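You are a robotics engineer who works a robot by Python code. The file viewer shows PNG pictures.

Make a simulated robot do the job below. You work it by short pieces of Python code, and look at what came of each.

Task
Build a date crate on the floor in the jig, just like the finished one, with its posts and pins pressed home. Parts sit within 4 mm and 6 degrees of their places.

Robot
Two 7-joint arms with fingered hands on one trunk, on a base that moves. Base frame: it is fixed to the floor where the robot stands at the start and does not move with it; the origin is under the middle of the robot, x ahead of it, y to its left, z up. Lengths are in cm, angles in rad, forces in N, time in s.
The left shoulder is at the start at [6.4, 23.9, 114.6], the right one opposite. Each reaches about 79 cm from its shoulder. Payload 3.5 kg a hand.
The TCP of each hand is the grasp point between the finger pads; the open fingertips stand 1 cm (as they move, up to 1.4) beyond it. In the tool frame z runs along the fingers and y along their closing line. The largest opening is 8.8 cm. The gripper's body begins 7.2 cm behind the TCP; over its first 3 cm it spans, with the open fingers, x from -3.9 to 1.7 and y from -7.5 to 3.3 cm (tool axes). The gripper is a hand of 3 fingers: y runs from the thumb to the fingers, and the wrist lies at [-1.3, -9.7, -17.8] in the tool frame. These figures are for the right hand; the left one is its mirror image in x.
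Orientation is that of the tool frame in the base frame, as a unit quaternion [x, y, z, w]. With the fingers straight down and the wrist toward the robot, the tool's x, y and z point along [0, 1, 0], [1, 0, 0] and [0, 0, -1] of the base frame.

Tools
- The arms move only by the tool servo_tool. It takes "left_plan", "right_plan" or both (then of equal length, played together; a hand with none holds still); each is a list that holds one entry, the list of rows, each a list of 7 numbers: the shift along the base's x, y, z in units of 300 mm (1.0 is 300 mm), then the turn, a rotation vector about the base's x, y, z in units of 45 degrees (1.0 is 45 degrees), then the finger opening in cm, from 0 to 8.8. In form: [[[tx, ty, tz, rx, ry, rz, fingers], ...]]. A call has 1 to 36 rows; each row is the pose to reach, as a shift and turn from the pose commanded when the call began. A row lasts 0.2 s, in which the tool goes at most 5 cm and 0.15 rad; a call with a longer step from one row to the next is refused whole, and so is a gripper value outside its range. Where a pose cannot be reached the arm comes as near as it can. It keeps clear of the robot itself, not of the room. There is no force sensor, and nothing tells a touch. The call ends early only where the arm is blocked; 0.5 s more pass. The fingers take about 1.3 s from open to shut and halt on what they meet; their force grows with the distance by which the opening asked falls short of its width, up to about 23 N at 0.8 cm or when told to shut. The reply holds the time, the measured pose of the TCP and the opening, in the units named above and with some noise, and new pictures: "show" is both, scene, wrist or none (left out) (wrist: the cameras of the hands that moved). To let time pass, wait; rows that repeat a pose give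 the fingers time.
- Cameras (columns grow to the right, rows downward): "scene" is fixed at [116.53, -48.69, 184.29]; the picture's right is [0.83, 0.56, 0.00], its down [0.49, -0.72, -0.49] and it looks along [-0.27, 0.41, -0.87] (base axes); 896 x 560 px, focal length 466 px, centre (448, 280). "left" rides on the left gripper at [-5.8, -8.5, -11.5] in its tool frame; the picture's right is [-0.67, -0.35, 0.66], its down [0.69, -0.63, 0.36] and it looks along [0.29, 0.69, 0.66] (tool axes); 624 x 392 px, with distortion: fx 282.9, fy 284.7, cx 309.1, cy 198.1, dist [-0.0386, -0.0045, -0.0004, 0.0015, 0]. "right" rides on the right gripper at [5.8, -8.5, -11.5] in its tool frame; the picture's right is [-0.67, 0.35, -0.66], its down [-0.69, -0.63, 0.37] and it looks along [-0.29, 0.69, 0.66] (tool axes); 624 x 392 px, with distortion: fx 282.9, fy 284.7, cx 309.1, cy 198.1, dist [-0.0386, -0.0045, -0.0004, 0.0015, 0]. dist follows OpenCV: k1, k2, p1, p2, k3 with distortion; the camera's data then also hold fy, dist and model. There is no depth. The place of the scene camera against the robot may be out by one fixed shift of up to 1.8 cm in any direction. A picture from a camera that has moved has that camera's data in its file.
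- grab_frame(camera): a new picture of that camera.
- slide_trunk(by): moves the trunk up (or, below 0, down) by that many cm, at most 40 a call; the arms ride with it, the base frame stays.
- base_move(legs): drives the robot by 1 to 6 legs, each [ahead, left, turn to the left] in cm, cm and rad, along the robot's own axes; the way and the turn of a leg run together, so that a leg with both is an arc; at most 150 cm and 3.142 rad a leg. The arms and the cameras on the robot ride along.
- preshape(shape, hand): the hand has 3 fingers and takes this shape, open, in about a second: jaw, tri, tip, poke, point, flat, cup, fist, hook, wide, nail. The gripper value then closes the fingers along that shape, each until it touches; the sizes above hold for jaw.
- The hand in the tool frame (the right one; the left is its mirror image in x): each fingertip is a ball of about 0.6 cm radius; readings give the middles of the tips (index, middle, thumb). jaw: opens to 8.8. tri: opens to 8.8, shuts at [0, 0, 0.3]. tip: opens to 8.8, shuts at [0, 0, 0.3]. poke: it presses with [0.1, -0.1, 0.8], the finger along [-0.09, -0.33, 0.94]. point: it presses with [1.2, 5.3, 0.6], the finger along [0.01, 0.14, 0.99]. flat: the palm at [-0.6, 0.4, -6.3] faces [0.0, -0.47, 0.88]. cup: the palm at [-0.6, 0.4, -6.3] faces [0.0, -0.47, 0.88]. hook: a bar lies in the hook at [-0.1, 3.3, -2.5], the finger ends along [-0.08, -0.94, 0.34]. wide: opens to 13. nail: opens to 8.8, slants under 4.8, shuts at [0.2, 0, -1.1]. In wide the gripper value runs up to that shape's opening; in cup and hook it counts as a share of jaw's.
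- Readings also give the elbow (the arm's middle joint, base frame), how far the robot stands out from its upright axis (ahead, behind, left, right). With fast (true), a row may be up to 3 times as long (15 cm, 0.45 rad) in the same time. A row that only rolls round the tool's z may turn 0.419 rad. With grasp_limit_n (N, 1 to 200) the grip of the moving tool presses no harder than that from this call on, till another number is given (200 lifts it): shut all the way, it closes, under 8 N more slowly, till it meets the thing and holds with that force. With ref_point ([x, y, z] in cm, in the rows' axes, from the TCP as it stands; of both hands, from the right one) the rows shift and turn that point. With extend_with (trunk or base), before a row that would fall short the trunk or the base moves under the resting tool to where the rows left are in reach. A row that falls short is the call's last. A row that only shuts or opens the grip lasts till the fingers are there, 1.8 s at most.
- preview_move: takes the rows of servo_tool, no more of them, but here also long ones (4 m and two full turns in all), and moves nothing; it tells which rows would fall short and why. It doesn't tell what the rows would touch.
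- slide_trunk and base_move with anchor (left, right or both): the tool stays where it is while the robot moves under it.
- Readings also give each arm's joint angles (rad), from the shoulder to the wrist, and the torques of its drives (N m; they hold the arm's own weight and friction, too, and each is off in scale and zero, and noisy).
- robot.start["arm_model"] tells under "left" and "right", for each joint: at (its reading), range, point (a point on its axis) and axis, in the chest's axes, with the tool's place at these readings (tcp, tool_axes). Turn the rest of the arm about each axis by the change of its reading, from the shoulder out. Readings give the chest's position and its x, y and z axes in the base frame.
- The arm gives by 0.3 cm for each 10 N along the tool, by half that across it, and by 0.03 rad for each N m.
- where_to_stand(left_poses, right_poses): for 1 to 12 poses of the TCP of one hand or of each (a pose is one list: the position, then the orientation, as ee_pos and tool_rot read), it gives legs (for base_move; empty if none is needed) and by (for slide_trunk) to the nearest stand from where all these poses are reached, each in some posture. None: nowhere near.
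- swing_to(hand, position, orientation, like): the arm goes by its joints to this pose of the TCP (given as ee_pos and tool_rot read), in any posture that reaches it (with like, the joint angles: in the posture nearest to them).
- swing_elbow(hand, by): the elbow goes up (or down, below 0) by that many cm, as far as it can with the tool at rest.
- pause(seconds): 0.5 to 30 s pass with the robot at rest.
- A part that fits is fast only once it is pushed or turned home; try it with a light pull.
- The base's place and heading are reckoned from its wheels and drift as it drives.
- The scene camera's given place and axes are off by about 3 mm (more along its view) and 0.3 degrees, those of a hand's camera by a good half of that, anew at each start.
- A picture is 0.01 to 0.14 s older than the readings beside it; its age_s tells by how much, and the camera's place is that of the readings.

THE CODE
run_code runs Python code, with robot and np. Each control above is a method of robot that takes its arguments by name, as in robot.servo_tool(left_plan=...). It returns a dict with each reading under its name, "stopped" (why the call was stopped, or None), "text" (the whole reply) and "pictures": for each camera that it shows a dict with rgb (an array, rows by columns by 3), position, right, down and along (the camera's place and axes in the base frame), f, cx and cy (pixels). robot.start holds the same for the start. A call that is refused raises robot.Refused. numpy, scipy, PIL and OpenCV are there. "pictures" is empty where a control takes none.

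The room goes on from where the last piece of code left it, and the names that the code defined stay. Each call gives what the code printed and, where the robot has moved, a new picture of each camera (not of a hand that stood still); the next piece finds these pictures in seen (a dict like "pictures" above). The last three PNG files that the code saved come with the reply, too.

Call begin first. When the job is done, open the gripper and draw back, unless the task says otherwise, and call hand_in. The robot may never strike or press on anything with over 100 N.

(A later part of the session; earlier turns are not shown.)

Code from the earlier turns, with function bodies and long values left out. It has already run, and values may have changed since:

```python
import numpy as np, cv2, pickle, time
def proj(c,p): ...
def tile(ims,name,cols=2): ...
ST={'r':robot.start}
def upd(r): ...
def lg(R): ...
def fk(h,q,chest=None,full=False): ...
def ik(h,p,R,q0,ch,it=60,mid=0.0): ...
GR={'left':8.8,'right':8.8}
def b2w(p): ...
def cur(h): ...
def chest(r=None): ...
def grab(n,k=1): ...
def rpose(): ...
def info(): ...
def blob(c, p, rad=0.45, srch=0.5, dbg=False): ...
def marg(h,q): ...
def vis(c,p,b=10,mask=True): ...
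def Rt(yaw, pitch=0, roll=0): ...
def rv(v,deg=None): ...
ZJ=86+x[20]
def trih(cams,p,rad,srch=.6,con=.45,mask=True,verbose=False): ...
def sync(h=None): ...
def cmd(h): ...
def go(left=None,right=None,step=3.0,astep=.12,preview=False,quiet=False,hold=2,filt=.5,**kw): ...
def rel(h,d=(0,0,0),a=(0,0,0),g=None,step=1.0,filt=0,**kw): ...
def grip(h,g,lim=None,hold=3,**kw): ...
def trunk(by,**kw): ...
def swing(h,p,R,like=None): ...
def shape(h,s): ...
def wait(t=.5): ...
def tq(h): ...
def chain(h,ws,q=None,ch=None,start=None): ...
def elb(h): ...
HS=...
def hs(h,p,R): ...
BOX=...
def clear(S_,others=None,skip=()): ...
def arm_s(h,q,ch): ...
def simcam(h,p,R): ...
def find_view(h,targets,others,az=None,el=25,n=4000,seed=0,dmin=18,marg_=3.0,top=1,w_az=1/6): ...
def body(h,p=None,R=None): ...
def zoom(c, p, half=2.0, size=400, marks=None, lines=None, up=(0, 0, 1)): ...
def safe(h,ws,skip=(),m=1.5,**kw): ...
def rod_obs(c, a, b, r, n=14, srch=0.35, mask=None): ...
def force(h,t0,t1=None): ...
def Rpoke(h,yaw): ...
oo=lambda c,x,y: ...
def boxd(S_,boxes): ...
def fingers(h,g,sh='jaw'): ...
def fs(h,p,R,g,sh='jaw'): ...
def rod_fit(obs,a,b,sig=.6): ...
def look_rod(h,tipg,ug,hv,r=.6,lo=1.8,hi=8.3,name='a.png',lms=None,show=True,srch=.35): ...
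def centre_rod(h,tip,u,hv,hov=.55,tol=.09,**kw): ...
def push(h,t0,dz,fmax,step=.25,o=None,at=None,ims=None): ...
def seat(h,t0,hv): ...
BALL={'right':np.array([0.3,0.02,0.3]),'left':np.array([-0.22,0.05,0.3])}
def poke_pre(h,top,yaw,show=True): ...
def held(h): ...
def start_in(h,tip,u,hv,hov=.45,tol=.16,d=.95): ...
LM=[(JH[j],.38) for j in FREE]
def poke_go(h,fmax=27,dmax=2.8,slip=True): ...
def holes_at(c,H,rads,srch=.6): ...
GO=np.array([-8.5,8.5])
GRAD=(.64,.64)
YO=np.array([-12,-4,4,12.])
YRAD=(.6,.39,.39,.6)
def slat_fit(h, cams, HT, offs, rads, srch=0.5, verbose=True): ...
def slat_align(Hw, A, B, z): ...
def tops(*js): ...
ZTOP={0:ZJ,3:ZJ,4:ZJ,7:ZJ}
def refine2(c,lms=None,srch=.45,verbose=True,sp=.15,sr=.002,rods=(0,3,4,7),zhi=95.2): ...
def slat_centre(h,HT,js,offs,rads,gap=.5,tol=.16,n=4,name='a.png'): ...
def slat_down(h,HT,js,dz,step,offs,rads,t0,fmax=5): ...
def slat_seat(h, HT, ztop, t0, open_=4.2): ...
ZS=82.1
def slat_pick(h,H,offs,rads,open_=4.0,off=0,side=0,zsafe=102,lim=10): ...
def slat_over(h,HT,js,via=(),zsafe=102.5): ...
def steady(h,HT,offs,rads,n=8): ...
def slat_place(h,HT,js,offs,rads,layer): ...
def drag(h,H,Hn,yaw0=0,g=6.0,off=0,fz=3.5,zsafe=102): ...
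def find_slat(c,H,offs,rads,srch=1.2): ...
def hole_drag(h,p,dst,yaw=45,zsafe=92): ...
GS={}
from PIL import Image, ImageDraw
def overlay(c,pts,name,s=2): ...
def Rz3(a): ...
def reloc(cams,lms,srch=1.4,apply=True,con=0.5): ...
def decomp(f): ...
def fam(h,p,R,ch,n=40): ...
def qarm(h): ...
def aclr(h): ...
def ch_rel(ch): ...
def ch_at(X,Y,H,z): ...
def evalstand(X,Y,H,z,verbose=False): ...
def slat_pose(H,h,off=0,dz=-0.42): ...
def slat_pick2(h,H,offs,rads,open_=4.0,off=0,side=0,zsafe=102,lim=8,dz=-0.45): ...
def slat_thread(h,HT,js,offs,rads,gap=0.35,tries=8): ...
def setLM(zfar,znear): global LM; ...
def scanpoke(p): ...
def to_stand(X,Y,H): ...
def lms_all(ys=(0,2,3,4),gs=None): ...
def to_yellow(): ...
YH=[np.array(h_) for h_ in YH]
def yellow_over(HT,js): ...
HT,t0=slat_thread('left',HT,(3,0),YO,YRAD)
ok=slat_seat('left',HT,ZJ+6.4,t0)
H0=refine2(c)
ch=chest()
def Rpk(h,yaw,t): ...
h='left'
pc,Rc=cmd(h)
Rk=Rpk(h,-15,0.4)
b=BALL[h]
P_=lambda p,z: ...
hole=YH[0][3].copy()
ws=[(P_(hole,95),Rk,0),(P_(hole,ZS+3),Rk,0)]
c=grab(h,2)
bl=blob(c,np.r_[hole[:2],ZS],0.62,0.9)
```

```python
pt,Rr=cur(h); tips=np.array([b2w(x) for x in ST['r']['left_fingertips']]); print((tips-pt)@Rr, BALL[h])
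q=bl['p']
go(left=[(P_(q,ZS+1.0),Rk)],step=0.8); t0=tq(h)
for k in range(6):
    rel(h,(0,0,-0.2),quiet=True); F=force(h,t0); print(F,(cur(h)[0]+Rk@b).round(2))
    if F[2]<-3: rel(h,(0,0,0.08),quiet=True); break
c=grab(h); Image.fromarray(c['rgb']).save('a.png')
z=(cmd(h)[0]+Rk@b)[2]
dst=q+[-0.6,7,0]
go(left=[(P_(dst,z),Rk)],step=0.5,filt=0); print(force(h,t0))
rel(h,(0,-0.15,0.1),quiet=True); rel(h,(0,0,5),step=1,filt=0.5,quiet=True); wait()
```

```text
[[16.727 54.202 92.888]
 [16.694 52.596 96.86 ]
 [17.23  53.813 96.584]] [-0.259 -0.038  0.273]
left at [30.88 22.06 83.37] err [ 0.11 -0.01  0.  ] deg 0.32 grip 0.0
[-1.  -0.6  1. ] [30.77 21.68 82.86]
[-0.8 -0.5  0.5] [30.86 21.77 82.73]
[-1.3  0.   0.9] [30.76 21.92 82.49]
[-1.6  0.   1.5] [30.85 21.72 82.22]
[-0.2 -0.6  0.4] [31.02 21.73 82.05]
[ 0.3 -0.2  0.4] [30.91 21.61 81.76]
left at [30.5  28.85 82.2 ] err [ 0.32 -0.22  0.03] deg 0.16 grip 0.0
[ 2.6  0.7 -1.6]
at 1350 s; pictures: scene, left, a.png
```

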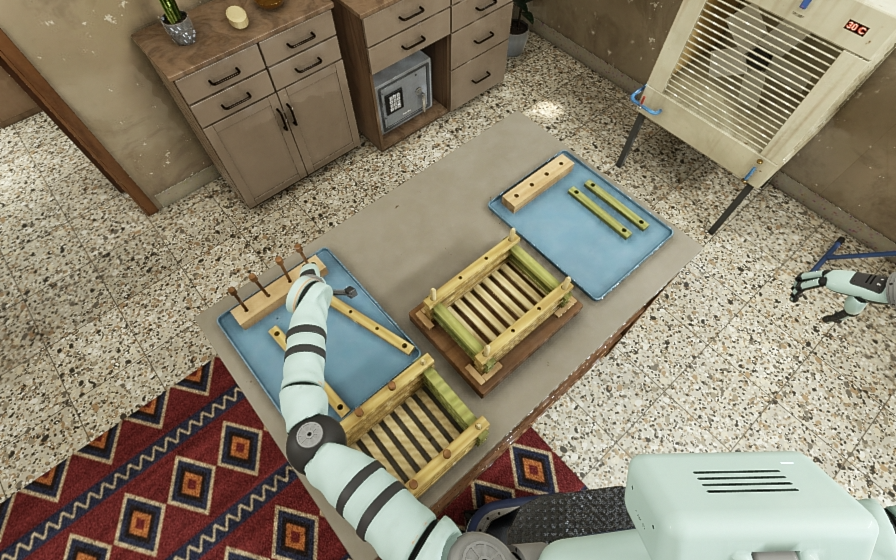

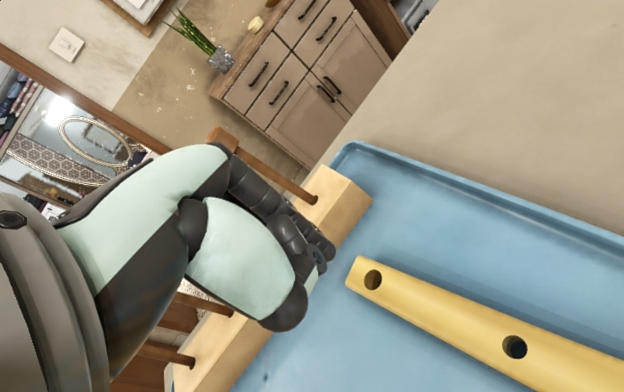

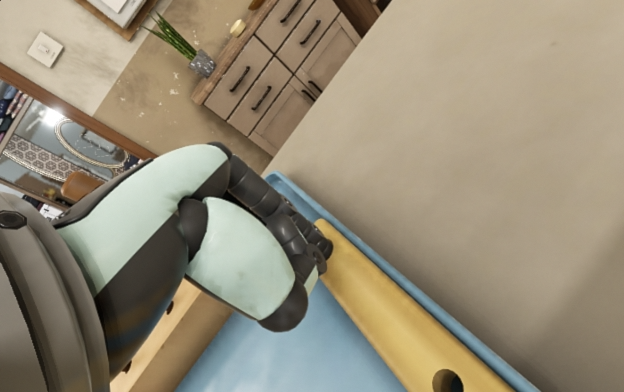

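```python
c=grab(h,2)
Hg=np.array([[7.3,21.9,ZS],[0,0,0],[0,0,0],[30.2,28.7,ZS]]); Hg=Hg[0]+(Hg[3]-Hg[0])*np.array([0,1/3,2/3,1])[:,None]
Hn=find_slat(c,Hg,YO,YRAD,srch=1.0)
YH[0]=Hn if Hn is not None else Hg
pc,Rc=cmd(h); go(left=[(np.r_[pc[:2]-[3,0],103],Rc)],step=2,quiet=True)
PT=[np.array([38.5,y,z]) for y in (26.5,32.5,38.5,44.5) for z in (84,93.5)]
VS=[]
for az in (-25,15,45):
    v=find_view('left',PT,body('right'),az=az,el=30,top=2,marg_=4,n=6000,dmin=16); VS.append(v)
    for p_,R_ in v: print(az,p_,R_[:,1],R_[:,2])
```

```text
slat [2, 3] [ 7.24 22.12] [30.3  28.78] len err -0.07
view [29.5 44.7 96. ] d 28 az -18 el 31 [ 0.6   1.52 -0.42  1.24  1.47 -0.63  0.37]
view [28.5 47.9 97.7] d 30 az -24 el 27 [ 0.33  1.69 -0.4   1.33  1.29 -0.17  0.57]
-25 [29.473 44.685 96.007] [ 0.869 -0.343  0.357] [ 0.364 -0.047 -0.93 ]
-25 [28.489 47.864 97.659] [ 0.802 -0.266  0.535] [ 0.509 -0.165 -0.845]
view [30.3 42.6 97.6] d 26 az -8 el 32 [ 0.69  1.5  -0.48  1.35  1.01 -0.73  0.81]
view [25.9 41.2 97.2] d 29 az 3 el 28 [ 0.75  1.57 -0.62  1.62  0.86 -1.15  1.39]
15 [30.25  42.575 97.584] [ 0.857 -0.3    0.419] [ 0.459  0.075 -0.885]
15 [25.877 41.19  97.227] [ 0.905 -0.127  0.407] [ 0.425  0.221 -0.878]
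view [29.4 39.3 98.6] d 26 az 12 el 31 [ 0.88  1.4  -0.65  1.49  0.69 -1.28  1.46]
view [29.7 39.3 99.1] d 27 az 8 el 34 [ 0.77  1.43 -0.52  1.48  0.71 -1.08  1.45]
45 [29.38  39.344 98.643] [ 0.858 -0.055  0.51 ] [ 0.504  0.282 -0.817]
45 [29.745 39.267 99.128] [ 0.854 -0.014  0.52 ] [ 0.519  0.093 -0.85 ]
at 1353 s; pictures: scene, left
```

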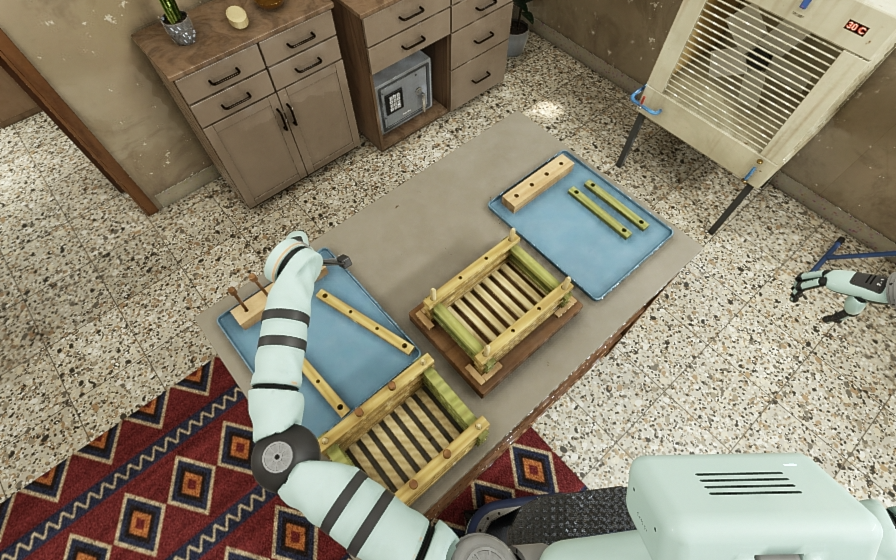

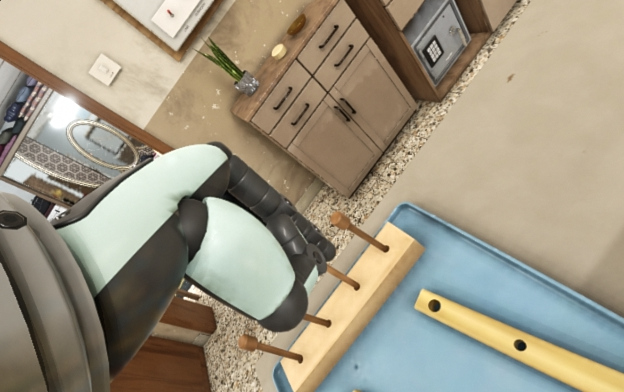

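```python
PV=[]
for p_,R_ in (VS[1][1],VS[0][0]):
    safe('left',[(p_+[0,0,0],R_,0)],skip=('chest',),step=2,quiet=True); wait(); PV.append(grab('left',4)); print(elb('left'),aclr('left'))
ims=[]
for c in PV:
    for y in (26.5,32.5,38.5,44.5):
        ims.append(zoom(c,np.array([38.5,y,89.]),6.5,480,marks=[np.array([38.5,y,83.85]),np.array([38.5,y,93.5])])[0])
tile(ims,'a.png',4)
decomp(zoom); decomp(rod_obs); decomp(rod_fit)
```

```text
[ -9.9  59.  114.5] 12.35416482858584
[-10.4  59.8 114.5] 13.492261385263493
### zoom (c, p, half=2.0, size=400, marks=None, lines=None, up=(0, 0, 1))
o=c['position']; p=np.array(p,float); d=(p-o); d=(d/=np.linalg.norm(d)); r=np.cross(d,up); r=(r/=np.linalg.norm(r)); dn=np.cross(d,r); IF_FALSE np.isscalar(half) ->374; goto 376; hx=half#0; hy=#1; s=(size/(2*hy)); W_=int(((2*hx)*s)); f=<fn>; yy=np.mgrid[(:size,:W_)]#0; xx=#1; uv=f(xx,yy).astype(np.float32); im=Image.fromarray(cv2.remap(c['rgb'],uv[(Ellipsis, 0)],uv[(Ellipsis, 1)],cv2.INTER_CUBIC)); dr=ImageDraw.Draw(im); inv=<fn>; IF_NONE marks ->796; goto 798; FOR []:; m=item; X=inv(m)#0; Y=#1; dr.line([(X-5),Y,(X+5),Y],fill=(255, 0, 255)); dr.line([X,(Y-5),X,(Y+5)],fill=(255, 0, 255)); ENDFOR; IF_TRUE lines ->960; lines; FOR []:; l=item; FOR l:; FOR it:; q=item; FOR inv(q):; FOR it:; a=item; YIELD a; ENDFOR; ENDFOR; a=a; q=q; dr.line([],fill=(255, 0, 0)); ENDFOR; RET (im,f); (d,dn,hx,hy,o,p,r,s); a=(half,half); q=(c,dn,hx,hy,p,r,s)
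### rod_obs (c, a, b, r, n=14, srch=0.35, mask=None)
a=np.array(a,float); b=np.array(b,float); ax=((b-a)/np.linalg.norm((b-a))); out=[]; img=c['rgb'].astype(np.float32); ds=0.02; FOR np.linspace(0,1,n):; t=item; p=(a+((b-a)*t)); d=(p-c['position']); l=np.cross(d,ax); l=(l/=np.linalg.norm(l)); FOR (-1, 1):; IF_TRUE None(<fn>()) ->532; IF_NONE mask ->806; FOR (-1, 0, 1):; FOR it:; s=item; YIELD (p+((l*s)*(r+0.15))); ENDFOR; s=s; uv=proj(c,np.array([])).round().astype(int); IF_FALSE mask[(uv[(:,1)],uv[(:,0)])].any() ->806; s=np.arange(-((r+srch)+0.3),((r+srch)+0.3),ds); pts=((p+(s[(None,:,None)]*l))+(np.linspace(-0.15,0.15,5)[(:,None,None)]*ax)); uv=proj(c,pts).astype(np.float32); pr=cv2.remap(img,uv[(Ellipsis, 0)],uv[(Ellipsis, 1)],cv2.INTER_CUBIC).mean(0); f=np.c_[((pr.mean(1)*0.6),((pr[(:,0)]-pr[(:,2)])*1.2),((pr[(:,0)]-pr[(:,1)])*2))]; gf=('gaussian_filter1d',); 0; g=(np.linalg.norm(gf(f,2.0,axis=0,order=1),axis=1)/ds); k=int(round((r/ds))); m=(len(s)//2); w=int((srch/ds)); FOR range(-w,(w+1)):; FOR it:; j=item; YIELD np.sqrt((g[((m+j)-k)]*g[((m+j)+k)])); ENDFOR; sc=[]; j=j; j=(int(np.argmax(sc))-w); e=[]; FOR (((m+j)-k),((m+j)+k)):; i0=item; i=((i0-4)+int(np.argmax(g[(i0-4):(i0+5)]))); e.append(s[i]); ENDFOR; IF_TRUE (max(sc)>25) ->1958; out.append((c,proj(c,(p+(l*np.mean(e)))),p,(e[1]-e[0]),max(sc))); ENDFOR; all; RET out; s=?; j=?
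### rod_fit (obs, a, b, sig=0.6)
a=np.array(a,float); b=np.array(b,float); FOR obs:; FOR it:; c=item; uv=it; _=[]; YIELD ray(*[c]+uv,**); ENDFOR; uv; _=c; uv=_; c=?; rays=?; u0=((b-a)/np.linalg.norm((b-a))); IF_FALSE (u0[2]>-0.9) ->346; goto 404; E=np.eye(3)[(:,:2)]; ends=<fn>; f=<fn>; s=least_squares(f,np.zeros(4),loss='cauchy'); YIELD (s.fun[:-4]*0.03); RET ends(s.x); (E,a,b); _=(ends,rays,sig); uv=align(u0).T[(:,:2)]; c=?
at 1358 s; pictures: scene, left, a.png
```

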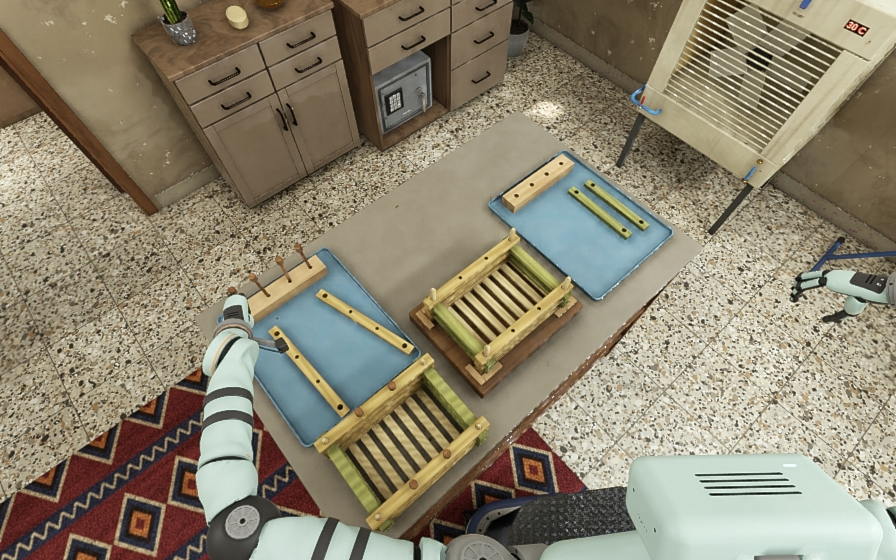

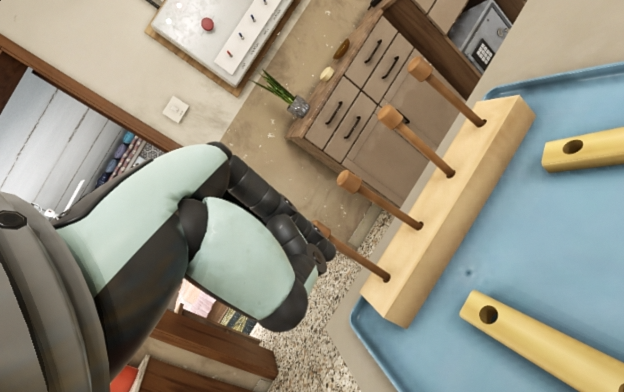

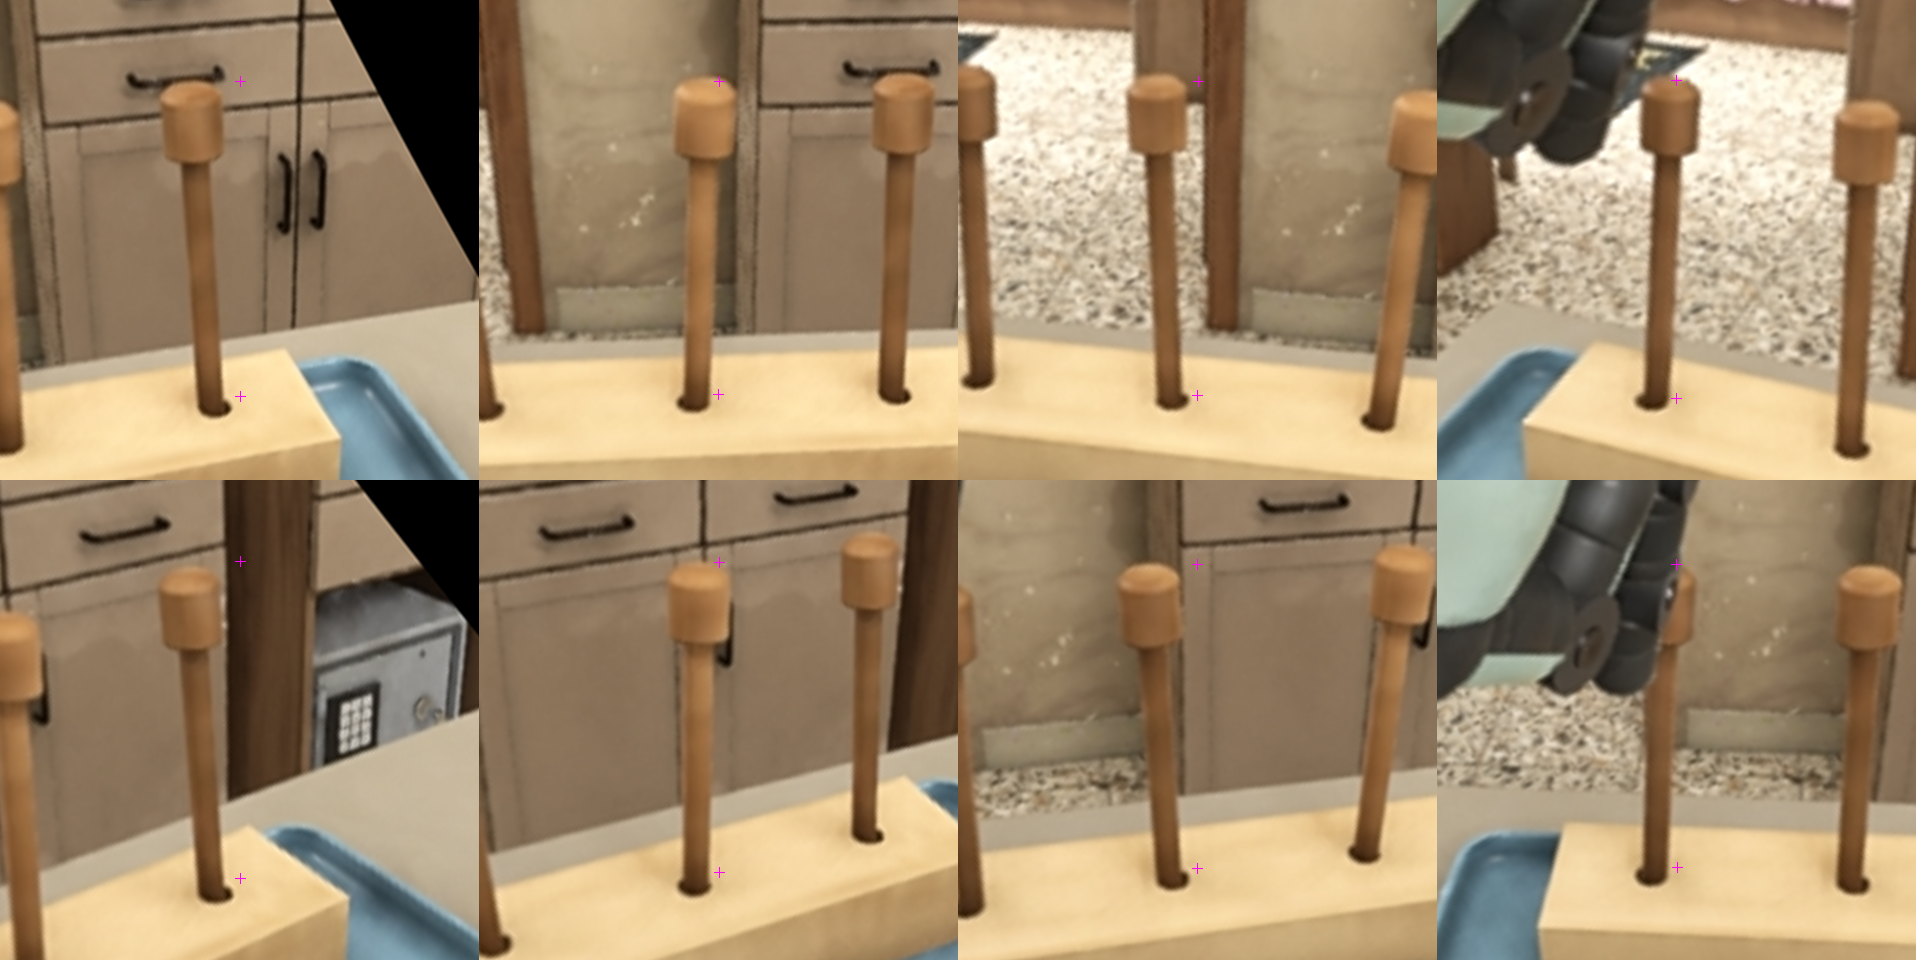

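```python
pc,Rc=cmd('left')
safe('left',[(pc+[-4,0,8],Rc,0),([15,30,110],Rt(-45),0),([-4,14,111],Rt(-60),0)],skip=('chest',),quiet=True)
shape('left','jaw'); GR['left']=4; grip('left',4,hold=0)
trunk(2.7); info()
to_stand(-53.5,-8,15)
cl=grab('left',3); cr=grab('right',3)
x=reloc([cl,cr],lms_all(ys=(0,4)),srch=1.6)
cl=grab('left',3); cr=grab('right',3)
x=reloc([cl,cr],lms_all(ys=(0,4)),srch=0.5); info()
```

```text
left jaw 8.06 [[-0.38, 4.31, 0.39], [0.9, 4.2, 0.4], [0.03, -4.8, 0.16]]
left grip 4.07 [[-0.5, 2.54, 0.43], [0.93, 2.53, 0.35], [-0.01, -2.65, 0.28]]
robot at X -54.8 Y 26.7 heading -33.8
chest [-54.199  25.215 113.89 ] trunk [-21.3, 24.2] out [54.8, 25.3, 51.8, 59.0]
left [ -3.949  13.824 113.4  ] y [ 0.502 -0.865 -0.002] z [-0.003  0.001 -1.   ] elbow [ -7.273  51.058 122.71 ] q [1.672, 1.37, -1.002, 1.969, 2.026, -1.504, 1.045] grip 4.01 jaw
right [-42.963 -28.371 115.95 ] y [1.    0.003 0.002] z [ 0.002  0.006 -1.   ] elbow [-77.481 -18.897 127.59 ] q [0.991, 2.103, -0.543, 1.888, 2.677, -1.328, 0.054] grip 4.1 jaw
robot at X -59.2 Y 26.9 heading -33.9
robot at X -59.6 Y 26.6 heading 16.3
robot at X -58.8 Y -9.3 heading 16.7
robot at X -53.5 Y -7.7 heading 16.7
(np.float64(-53.4839737584587), np.float64(-7.735734793711899), np.float64(16.673111325803475))
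left [-8.5  4.  92. ] [-0.8 -1.2]
left [-8.5 -4.  92. ] [-0.1 -1.3]
left [ 8.5  4.  92. ] [ 0.  -1.3]
left [ 8.5 -4.  92. ] [ 0.4 -1.4]
left [ 7.2 22.1 82.1] [-0.5  0.8]
left [14.9 24.3 82.1] [-0.4  0.5]
left [22.6 26.6 82.1] [-0.1  0.2]
right [-8.5  4.  92. ] [ 0.1 -0.6]
right [-8.5 -4.  92. ] [-0.5 -0.8]
right [ 8.5  4.  92. ] [-0.1 -0.3]
right [ 8.5 -4.  92. ] [-0.6 -0.3]
fit [-0.338 -0.3  ] -0.5785634681261329 n 11
left [-8.5  4.  92. ] [-0.8 -1.2]
left [-8.5 -4.  92. ] [-0.1 -1.3]
left [ 8.5  4.  92. ] [ 0.  -1.3]
left [ 8.5 -4.  92. ] [ 0.4 -1.4]
left [ 7.2 22.1 82.1] [-0.5  0.8]
left [14.9 24.3 82.1] [-0.4  0.5]
left [22.6 26.6 82.1] [-0.1  0.2]
right [-8.5  4.  92. ] [ 0.1 -0.6]
right [-8.5 -4.  92. ] [-0.5 -0.8]
right [ 8.5  4.  92. ] [-0.1 -0.3]
right [ 8.5 -4.  92. ] [-0.6 -0.3]
fit [ 0. -0.] 0.00030960108297660097 n 11
robot at X -53.1 Y -8.0 heading 17.3
chest [-50.75   -9.264 113.73 ] trunk [-21.3, 24.2] out [55.0, 25.4, 51.5, 59.5]
left [-10.932  23.045 113.44 ] y [ 0.988 -0.154 -0.002] z [-0.001  0.001 -1.   ] elbow [-43.278  44.195 122.72 ] q [1.67, 1.4, -0.991, 1.988, 2.04, -1.499, 1.038] grip 4.03 jaw
right [ -2.666 -33.873 115.78 ] y [0.625 0.781 0.   ] z [-0.003  0.003 -1.   ] elbow [-32.926 -54.497 128.16 ] q [1.004, 2.133, -0.541, 1.911, 2.693, -1.323, 0.058] grip 4.1 jaw
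at 1374 s; pictures: scene, right, left
```

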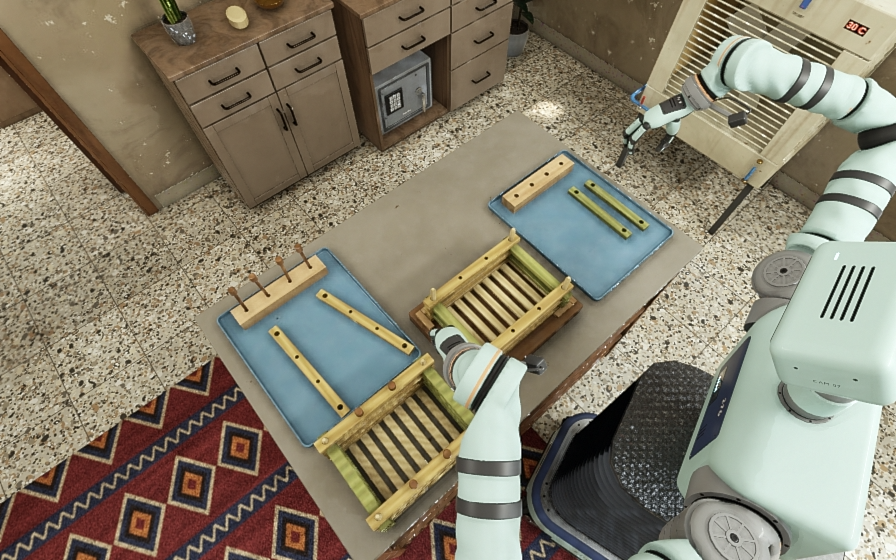

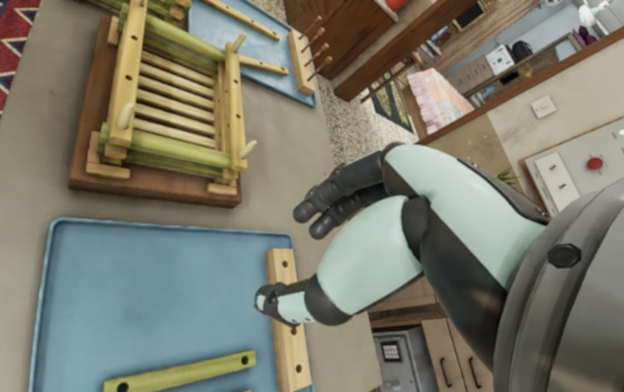

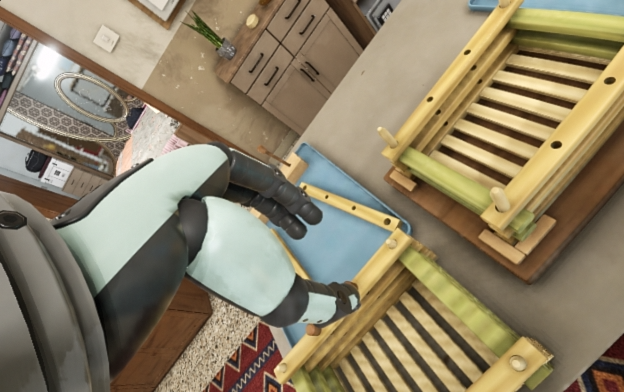

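```python
for p_,r_ in LM: print(p_, trih([cl,cr],p_,r_))
for p_ in GS[4]: print(vis(cr,p_),proj(cr,p_),blob(cr,p_,0.62,1.2))
x=reloc([cl,cr],list(LM)+[(GS[4][1],0.62)],srch=0.8,con=0.4,apply=True)
BOX['chest']=[-100,-36,-60,60,0,160]
safe('left',[([-22,36,114],Rt(-10))],skip=('chest',),quiet=True)
```

```text
[-8.474  4.04  92.045] [-8.503  4.061 91.886]
[-8.507 -3.96  92.045] [-8.473 -3.941 91.88 ]
[ 8.526  3.97  92.045] [ 8.59   4.065 91.88 ]
[ 8.493 -4.03  92.045] [ 8.62  -3.948 91.88 ]
False [119.404 386.12 ] None
False [242.271 359.199] {'uv': array([244.327, 359.781]), 'p': array([ 12.44 , -43.059,  82.1  ]), 'd': np.float32(1.2042769), 'con': np.float32(0.7524116), 'score': np.float32(107.02406)}
left [-8.5  4.  92. ] [-0.4 -1. ]
left [-8.5 -4.  92. ] [-0.2 -1.3]
left [ 8.5  4.  92. ] [-0.3 -0.6]
left [ 8.5 -4.  92. ] [-0.2 -0.8]
right [-8.5  4.  92. ] [-0.2 -0.8]
right [-8.5 -4.  92. ] [-0.4 -0.8]
right [ 8.5  4.  92. ] [-0.4 -0.8]
right [ 8.5 -4.  92. ] [-0.5 -0.8]
fit [-0.017  0.057] 0.34139445376530414 n 8
at 1377 s; pictures: scene, right, left
```

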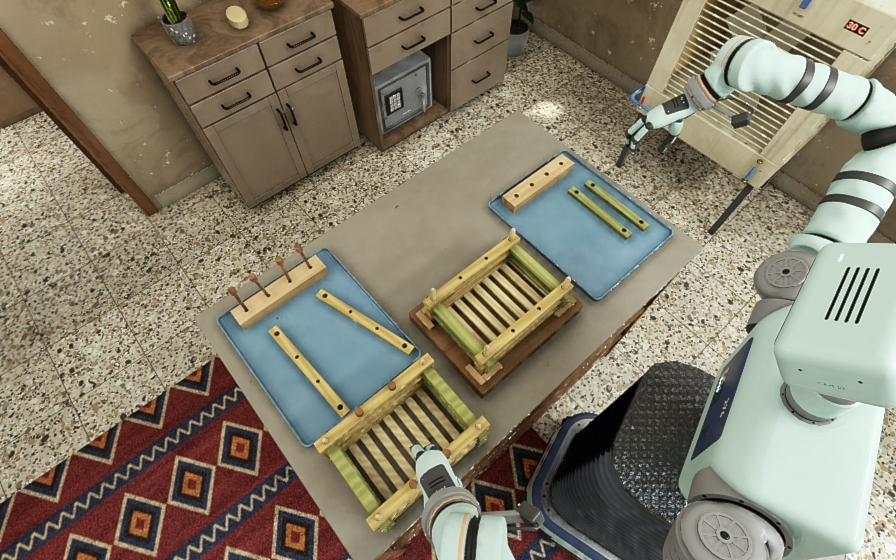

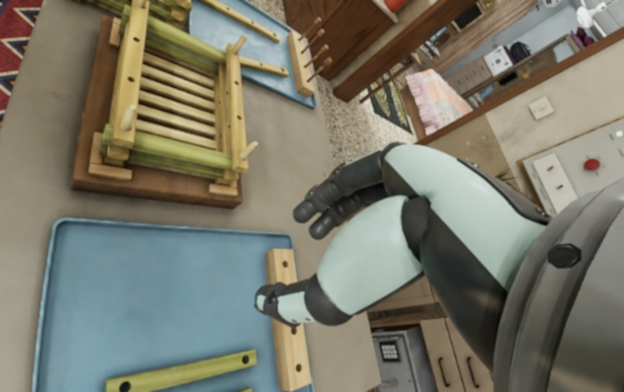

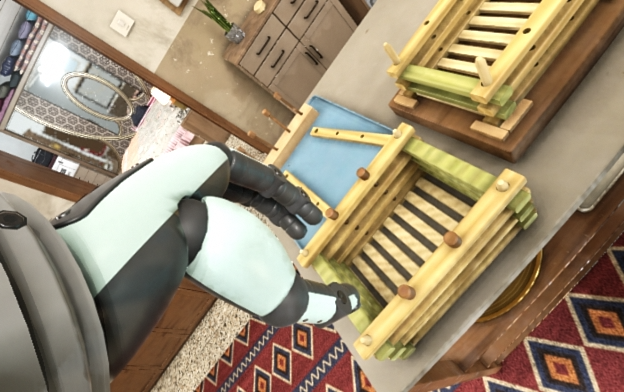

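```python
HT=slat_pick2('right',GS[4],GO,GRAD,open_=4.0,zsafe=102)
del GS[4]
slat_over('right',HT,(0,4)); print(qarm('right'),elb('right'))
wait(); H0=refine2(grab('right',2)); HT,m=slat_fit('right',[H0],HT,GO,GRAD,srch=0.9)
print(HT@H0['tool'][1].T+H0['tool'][0])
```

```text
Traceback (most recent call last):
  File "code161", line 2, in <module>
    HT=slat_pick2('right',GS[4],GO,GRAD,open_=4.0,zsafe=102)
  File "code131", line 6, in slat_pick2
    t=go(**{h:ws+[(p-[0,0,0.5],R)]},preview=True,quiet=True); assert 'every row' in t,t
                                                                     ^^^^^^^^^^^^^^^^
AssertionError: right hand would fall short: row 6, 7, 8, 9, 10, 11, 12, 13, 14, 15 (row 6: joint 5 at its end (1 is at the shoulder); short by 2.6 cm and 0.105 rad; another posture of the arm reaches the last pose; with extend_with the robot looks for a place from which the rows are in reach)
right fingertips at the last pose, as now bent (base frame): [[107.0, 35.5, 81.2], [105.5, 35.9, 81.2], [107.8, 40.9, 81.2]]
at 1377 s; pictures: scene
```

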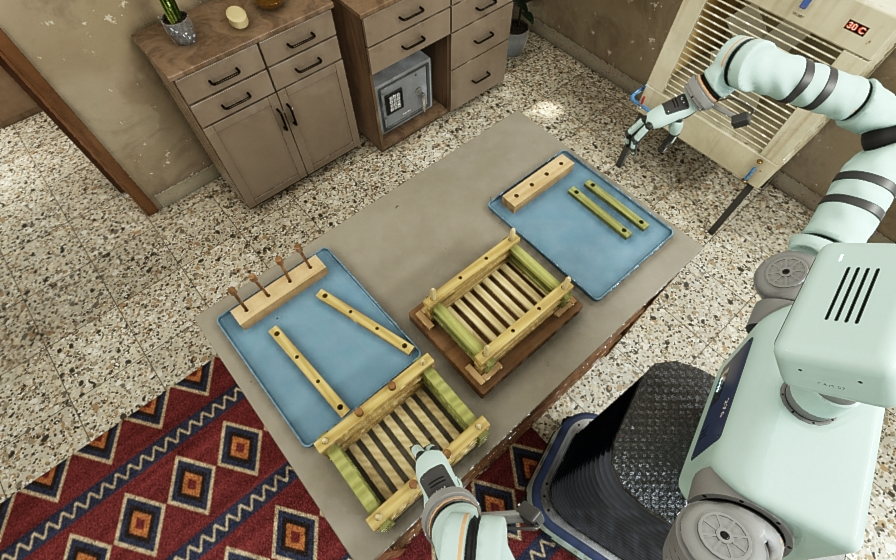

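```python
upd(robot.swing_elbow(hand='right',by=-10)); sync('right'); print(qarm('right'),elb('right'))
HT=slat_pick2('right',GS[4],GO,GRAD,open_=4.0,zsafe=100)
del GS[4]
slat_over('right',HT,(0,4)); print(qarm('right'),elb('right'))
wait(); H0=refine2(grab('right',2)); HT,m=slat_fit('right',[H0],HT,GO,GRAD,srch=0.9)
print(HT@H0['tool'][1].T+H0['tool'][0])
```

```text
[ 2.929  2.051 -2.267  1.927  2.468 -1.628  0.342] [-29.4 -55.5 121.6]
Traceback (most recent call last):
  File "code162", line 3, in <module>
    HT=slat_pick2('right',GS[4],GO,GRAD,open_=4.0,zsafe=100)
  File "code131", line 6, in slat_pick2
    t=go(**{h:ws+[(p-[0,0,0.5],R)]},preview=True,quiet=True); assert 'every row' in t,t
                                                                     ^^^^^^^^^^^^^^^^
AssertionError: right hand would fall short: row 7, 8, 9, 10, 11, 12, 13, 14 (row 7: joint 5 at its end (1 is at the shoulder); short by 2.9 cm and 0.105 rad; another posture of the arm reaches the last pose; with extend_with the robot looks for a place from which the rows are in reach)
right fingertips at the last pose, as now bent (base frame): [[106.5, 35.6, 81.0], [105.1, 35.9, 81.0], [107.4, 41.0, 81.0]]
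at 1379 s; pictures: scene
```

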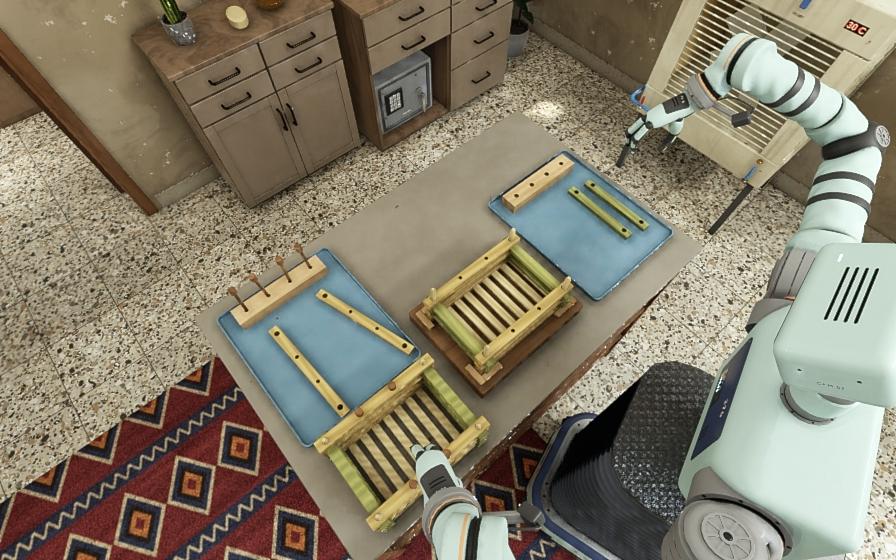

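```python
ch=chest()
for k in (4,5):
    p,R=slat_pose(GS[k],'right',0,-0.45)
    for z in (81.65,92,102):
        print('G',k,z); fam('right',np.r_[p[:2],z],R,ch,n=30)
```

```text
G 4 81.65
elbz 90.8 m 0.03 clr 2.5 [ 0.51  0.64  0.65  1.34  2.26 -2.83 -0.26]
elbz 94.7 m 0.67 clr 6.4 [ 0.36  0.91  0.3   1.33  2.19 -2.18 -0.65]
elbz 97.3 m 0.62 clr 9.0 [ 0.32  1.04  0.15  1.32  2.25 -1.97 -0.76]
elbz 101.2 m 0.51 clr 11.6 [ 0.31  1.21 -0.07  1.32  2.35 -1.72 -0.9 ]
elbz 102.5 m 0.47 clr 11.9 [ 0.32  1.26 -0.15  1.32  2.39 -1.65 -0.95]
elbz 104.7 m 0.39 clr 12.5 [ 0.36  1.35 -0.3   1.33  2.47 -1.54 -1.03]
elbz 108.0 m 0.26 clr 13.3 [ 0.46  1.47 -0.56  1.33  2.6  -1.39 -1.16]
elbz 109.8 m 0.18 clr 13.7 [ 0.56  1.52 -0.75  1.34  2.69 -1.32 -1.24]
elbz 112.6 m 0.03 clr 14.4 [ 0.81  1.59 -1.14  1.35  2.83 -1.22 -1.37]
G 4 92
elbz 96.1 m 0.03 clr 7.8 [ 0.51  0.9   0.5   1.43  2.64 -2.83  0.04]
elbz 97.7 m 0.34 clr 9.4 [ 0.46  1.    0.4   1.43  2.5  -2.52 -0.22]
elbz 99.7 m 0.39 clr 11.4 [ 0.41  1.09  0.31  1.43  2.47 -2.31 -0.37]
elbz 101.1 m 0.39 clr 12.8 [ 0.39  1.16  0.24  1.43  2.47 -2.19 -0.45]
elbz 106.4 m 0.31 clr 18.2 [ 0.34  1.38  0.01  1.42  2.55 -1.86 -0.69]
elbz 108.4 m 0.27 clr 20.1 [ 0.35  1.46 -0.09  1.42  2.59 -1.76 -0.77]
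elbz 110.7 m 0.21 clr 21.0 [ 0.38  1.54 -0.22  1.43  2.66 -1.65 -0.87]
elbz 114.7 m 0.08 clr 21.6 [ 0.55  1.68 -0.57  1.44  2.78 -1.5  -1.03]
G 4 102
elbz 103.7 m 0.03 clr 15.4 [ 0.6   1.18  0.36  1.41  2.83 -2.7   0.09]
elbz 105.1 m 0.10 clr 16.8 [ 0.57  1.25  0.29  1.41  2.76 -2.51 -0.08]
elbz 106.9 m 0.13 clr 18.6 [ 0.53  1.33  0.22  1.41  2.73 -2.34 -0.23]
elbz 109.9 m 0.12 clr 21.6 [ 0.49  1.46  0.09  1.4   2.74 -2.13 -0.41]
elbz 111.3 m 0.10 clr 23.0 [ 0.49  1.52  0.03  1.4   2.76 -2.05 -0.48]
elbz 113.3 m 0.07 clr 25.0 [ 0.49  1.6  -0.08  1.4   2.8  -1.94 -0.58]
elbz 114.9 m 0.03 clr 26.7 [ 0.52  1.66 -0.18  1.4   2.83 -1.87 -0.66]
G 5 81.65
elbz 92.5 m 0.03 clr 4.2 [ 0.45  0.75  0.68  1.22  2.33 -2.83 -0.37]
elbz 95.1 m 0.51 clr 6.8 [ 0.34  0.92  0.44  1.21  2.26 -2.36 -0.69]
elbz 98.7 m 0.53 clr 10.5 [ 0.27  1.1   0.2   1.21  2.33 -2.04 -0.87]
elbz 102.2 m 0.42 clr 11.8 [ 0.25  1.25 -0.01  1.21  2.45 -1.81 -1.02]
elbz 105.2 m 0.30 clr 12.6 [ 0.27  1.37 -0.22  1.21  2.56 -1.66 -1.14]
elbz 109.0 m 0.13 clr 13.5 [ 0.39  1.51 -0.55  1.22  2.74 -1.49 -1.3 ]
elbz 110.8 m 0.03 clr 14.0 [ 0.5   1.57 -0.77  1.22  2.83 -1.42 -1.38]
G 5 92
elbz 98.0 m 0.03 clr 9.7 [ 0.43  1.01  0.54  1.32  2.71 -2.83 -0.1 ]
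elbz 101.1 m 0.29 clr 12.8 [ 0.33  1.16  0.38  1.32  2.57 -2.4  -0.46]
elbz 102.6 m 0.29 clr 14.3 [ 0.3   1.23  0.31  1.32  2.57 -2.27 -0.56]
elbz 104.1 m 0.28 clr 15.9 [ 0.27  1.29  0.25  1.31  2.58 -2.15 -0.64]
elbz 107.6 m 0.21 clr 19.4 [ 0.23  1.43  0.09  1.31  2.65 -1.94 -0.81]
elbz 109.3 m 0.17 clr 21.1 [ 0.22  1.5   0.01  1.31  2.69 -1.86 -0.88]
elbz 111.7 m 0.09 clr 22.0 [ 0.23  1.59 -0.13  1.31  2.77 -1.75 -0.99]
elbz 113.5 m 0.03 clr 22.4 [ 0.28  1.66 -0.26  1.31  2.83 -1.67 -1.07]
G 5 102
at 1379 s; pictures: none, as the robot has not moved
```

```python
q,e=ik('right',np.array([0,-32,115.]),Rt(55),np.array([0.9,1.5,-0.3,1.7,2.4,-1.7,0.2]),chest(),60,mid=0.1); print(q,e)
swing('right',np.array([0,-32,115.]),Rt(55),like=q)
ws=[([2,-30,101],Rt(75),4.0),([3,-32,91],Rt(88),4.0),([3.6,-42.8,88],Rt(89),4.0)]
chain('right',ws); safe('right',ws,skip=('chest',),quiet=True); print(qarm('right'),elb('right'))
```

```text
[ 0.671  1.786  0.034  1.831  2.531 -1.638  0.326] 0.0038232814341753424
right swung [  0.016 -31.906 114.98 ] err [ 0.02  0.09 -0.02] q [0.752, 1.742, -0.059, 1.791, 2.508, -1.651, 0.304]
[  2. -30. 101.] e 0.00 m 0.39 [ 0.55  1.42 -0.03  1.83  2.35 -1.65 -0.05] elb [-21. -56. 109.] wr [  1. -40. 119.]
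[  3. -32.  91.] e 0.00 m 0.53 [ 0.46  1.22 -0.07  1.67  2.3  -1.74 -0.42] elb [-21. -54. 103.] wr [  4. -42. 109.]
[  3.6 -42.8  88. ] e 0.00 m 0.43 [ 0.33  1.25  0.06  1.4   2.43 -1.89 -0.71] elb [-24. -56. 103.] wr [  5. -53. 106.]
[ 0.403  1.26  -0.044  1.3    2.436 -1.869 -0.764] [-23.9 -53.1 104.4]
at 1386 s; pictures: scene, right
```

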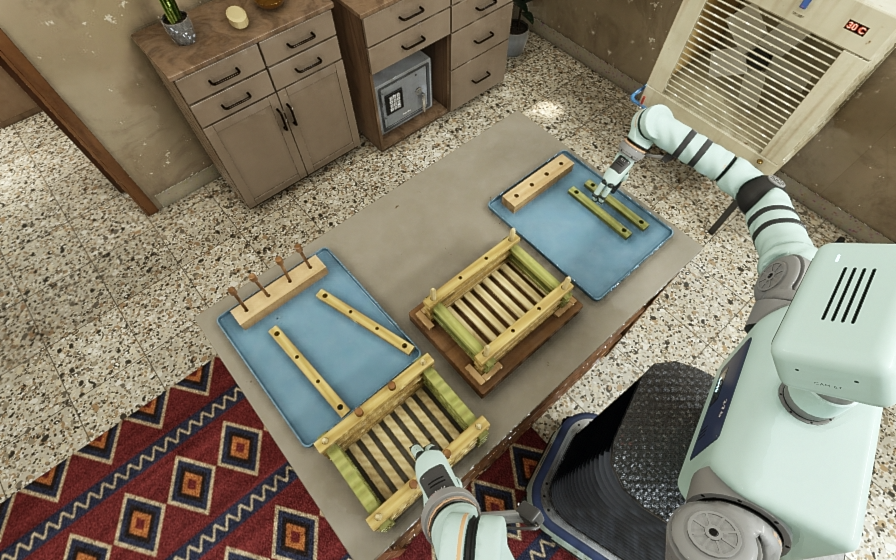

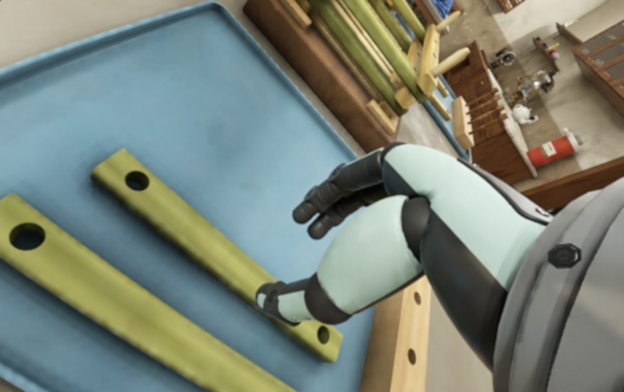

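```python
HT=slat_pick2('right',GS[4],GO,GRAD,open_=4.0,zsafe=88)
del GS[4]
pc,Rc=cmd('right')
go(right=[(np.r_[pc[:2],88],Rc),([2,-29,93],Rc)],step=2,quiet=True,hold=0)
slat_over('right',HT,(0,4)); print(qarm('right'),elb('right'))
wait(); H0=refine2(grab('right',2)); HT,m=slat_fit('right',[H0],HT,GO,GRAD,srch=0.9)
print(HT@H0['tool'][1].T+H0['tool'][0])
```

```text
elbow [-24.4 -53.4 103. ] clear at pick 11.3 q4 1.33
  seen [0, 1] [[0.04, 0.21], [0.16, 0.25]]
right at [  3.37 -42.47  81.85] err [-0.22  0.09  0.2 ] deg 0.06 grip 3.99
  F [ 0.2  0.5 -0.3] elbow [-24.2 -51.6 100.8]
right at [  3.4  -42.31  81.63] err [-0.18  0.25  0.14] deg 0.06 grip 3.99
  F [ 0.2  0.5 -1. ]
right grip 2.83 [[0.48, 2.18, 0.27], [-0.94, 1.99, 0.32], [0.04, -2.14, 0.26]]
right grip 1.85 [[0.51, 1.57, 0.35], [-0.95, 1.45, 0.27], [0.02, -1.77, 0.29]]
Traceback (most recent call last):
  File "code165", line 2, in <module>
    HT=slat_pick2('right',GS[4],GO,GRAD,open_=4.0,zsafe=88)
  File "code131", line 25, in slat_pick2
    grip(h,0,lim=lim,hold=6); w=ST['r'][h+'_grip_width']; assert 1.85<w<2.7,w
                                                                 ^^^^^^^^^^
AssertionError: 1.85
at 1395 s; pictures: scene, right
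```

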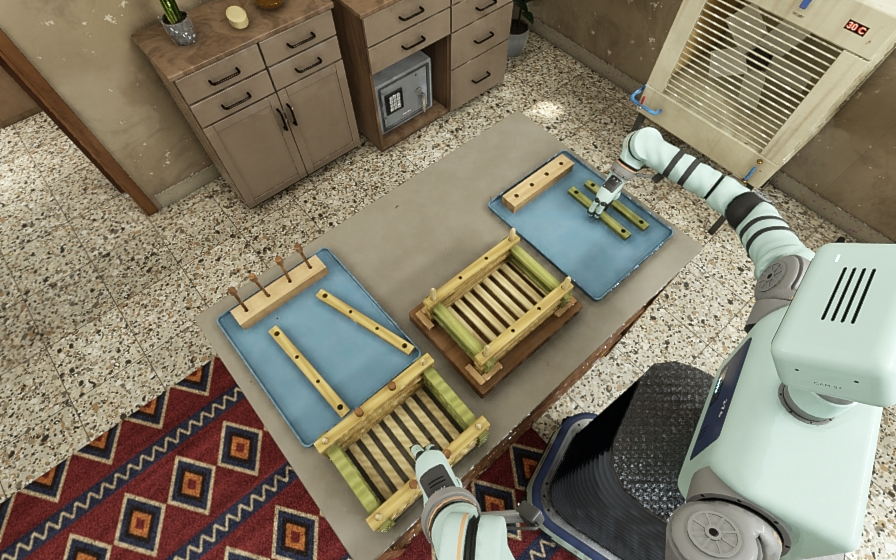

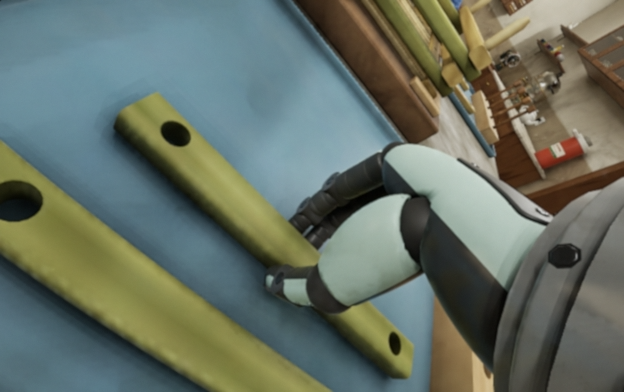

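```python
h='right'
pt,Rr=cur(h); HT=(GS[4]+[0.1,0.23,0]-pt)@Rr
HT,n=slat_fit(h,[grab(h,2)],HT,GO,GRAD,srch=0.8); print(pt)
if HT[:,2].mean()<-0.25:
    rel(h,(0,0,3),step=0.7,quiet=True); wait()
    HT,n=slat_fit(h,[grab(h,2)],HT,GO,GRAD,srch=0.8); print(ST['r'][h+'_grip_width'])
```

```text
slat obs [('r', 0), ('r', 1)] res 0.1 ends [ 8.22  0.01 -0.58] [-8.78 -0.3  -0.59]
[  3.412 -42.305  81.62 ]
  slat obs [('r', 0), ('r', 1)] res 0.1 ends [ 8.4   0.08 -0.62] [-8.6  -0.05 -0.57]
1.85
at 1397 s; pictures: scene, right
```

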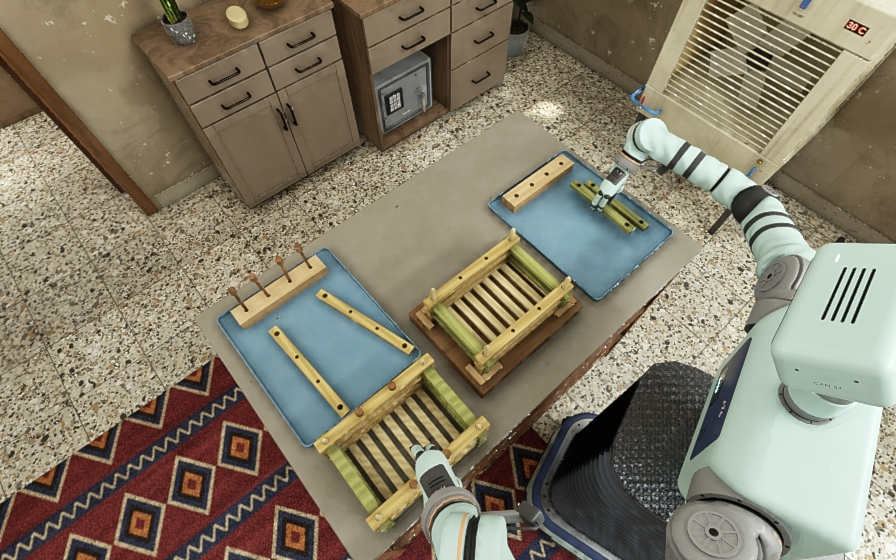

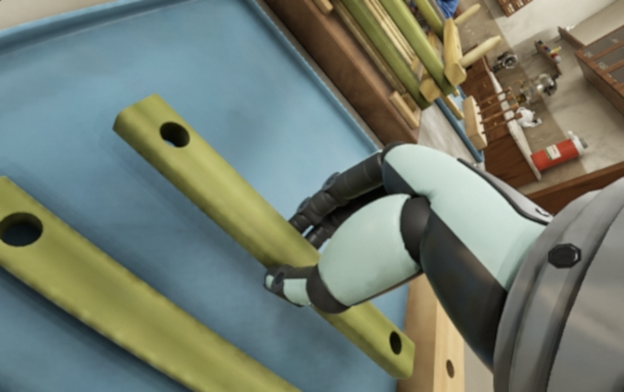

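```python
del GS[4]
pc,Rc=cmd('right')
go(right=[(np.r_[pc[:2],88],Rc),([2,-29,93],Rc)],step=2,quiet=True,hold=0)
slat_over('right',HT,(0,4)); print(qarm('right'),elb('right'))
wait(); HT,m=slat_fit('right',[grab('right',2)],HT,GO,GRAD,srch=0.9)
HT,t0=slat_thread('right',HT,(0,4),GO,GRAD)
```

```text
right at [-0.18 11.97 99.85] err [-0.14 -0.02  0.38] deg 0.22 grip 1.85
[ 1.445  0.415 -0.747  1.258  1.819 -1.583  0.164] [ -9.6 -21.3 108.3]
  slat obs [('r', 0), ('r', 1)] res 0.1 ends [ 8.09  0.06 -0.48] [-8.9   0.05 -0.2 ]
   right holes 0 rods [7, 0, 0, 0] shift [0.21 0.03 0.  ] res 0.1
  err [[0.38, -0.06, 1.9], [0.38, 0.12, 1.68]] 2 w 1.85
  err [[-0.13, -0.16, -0.08], [-0.13, -0.26, 0.06]] 2 w 1.85
  in: F [ 0.1  0.4 -0.4] ends moved [ 0.02 -0.13] 1
  F [-0.2  1.4 -1.6]
at 1412 s; pictures: scene, right, b.png
```

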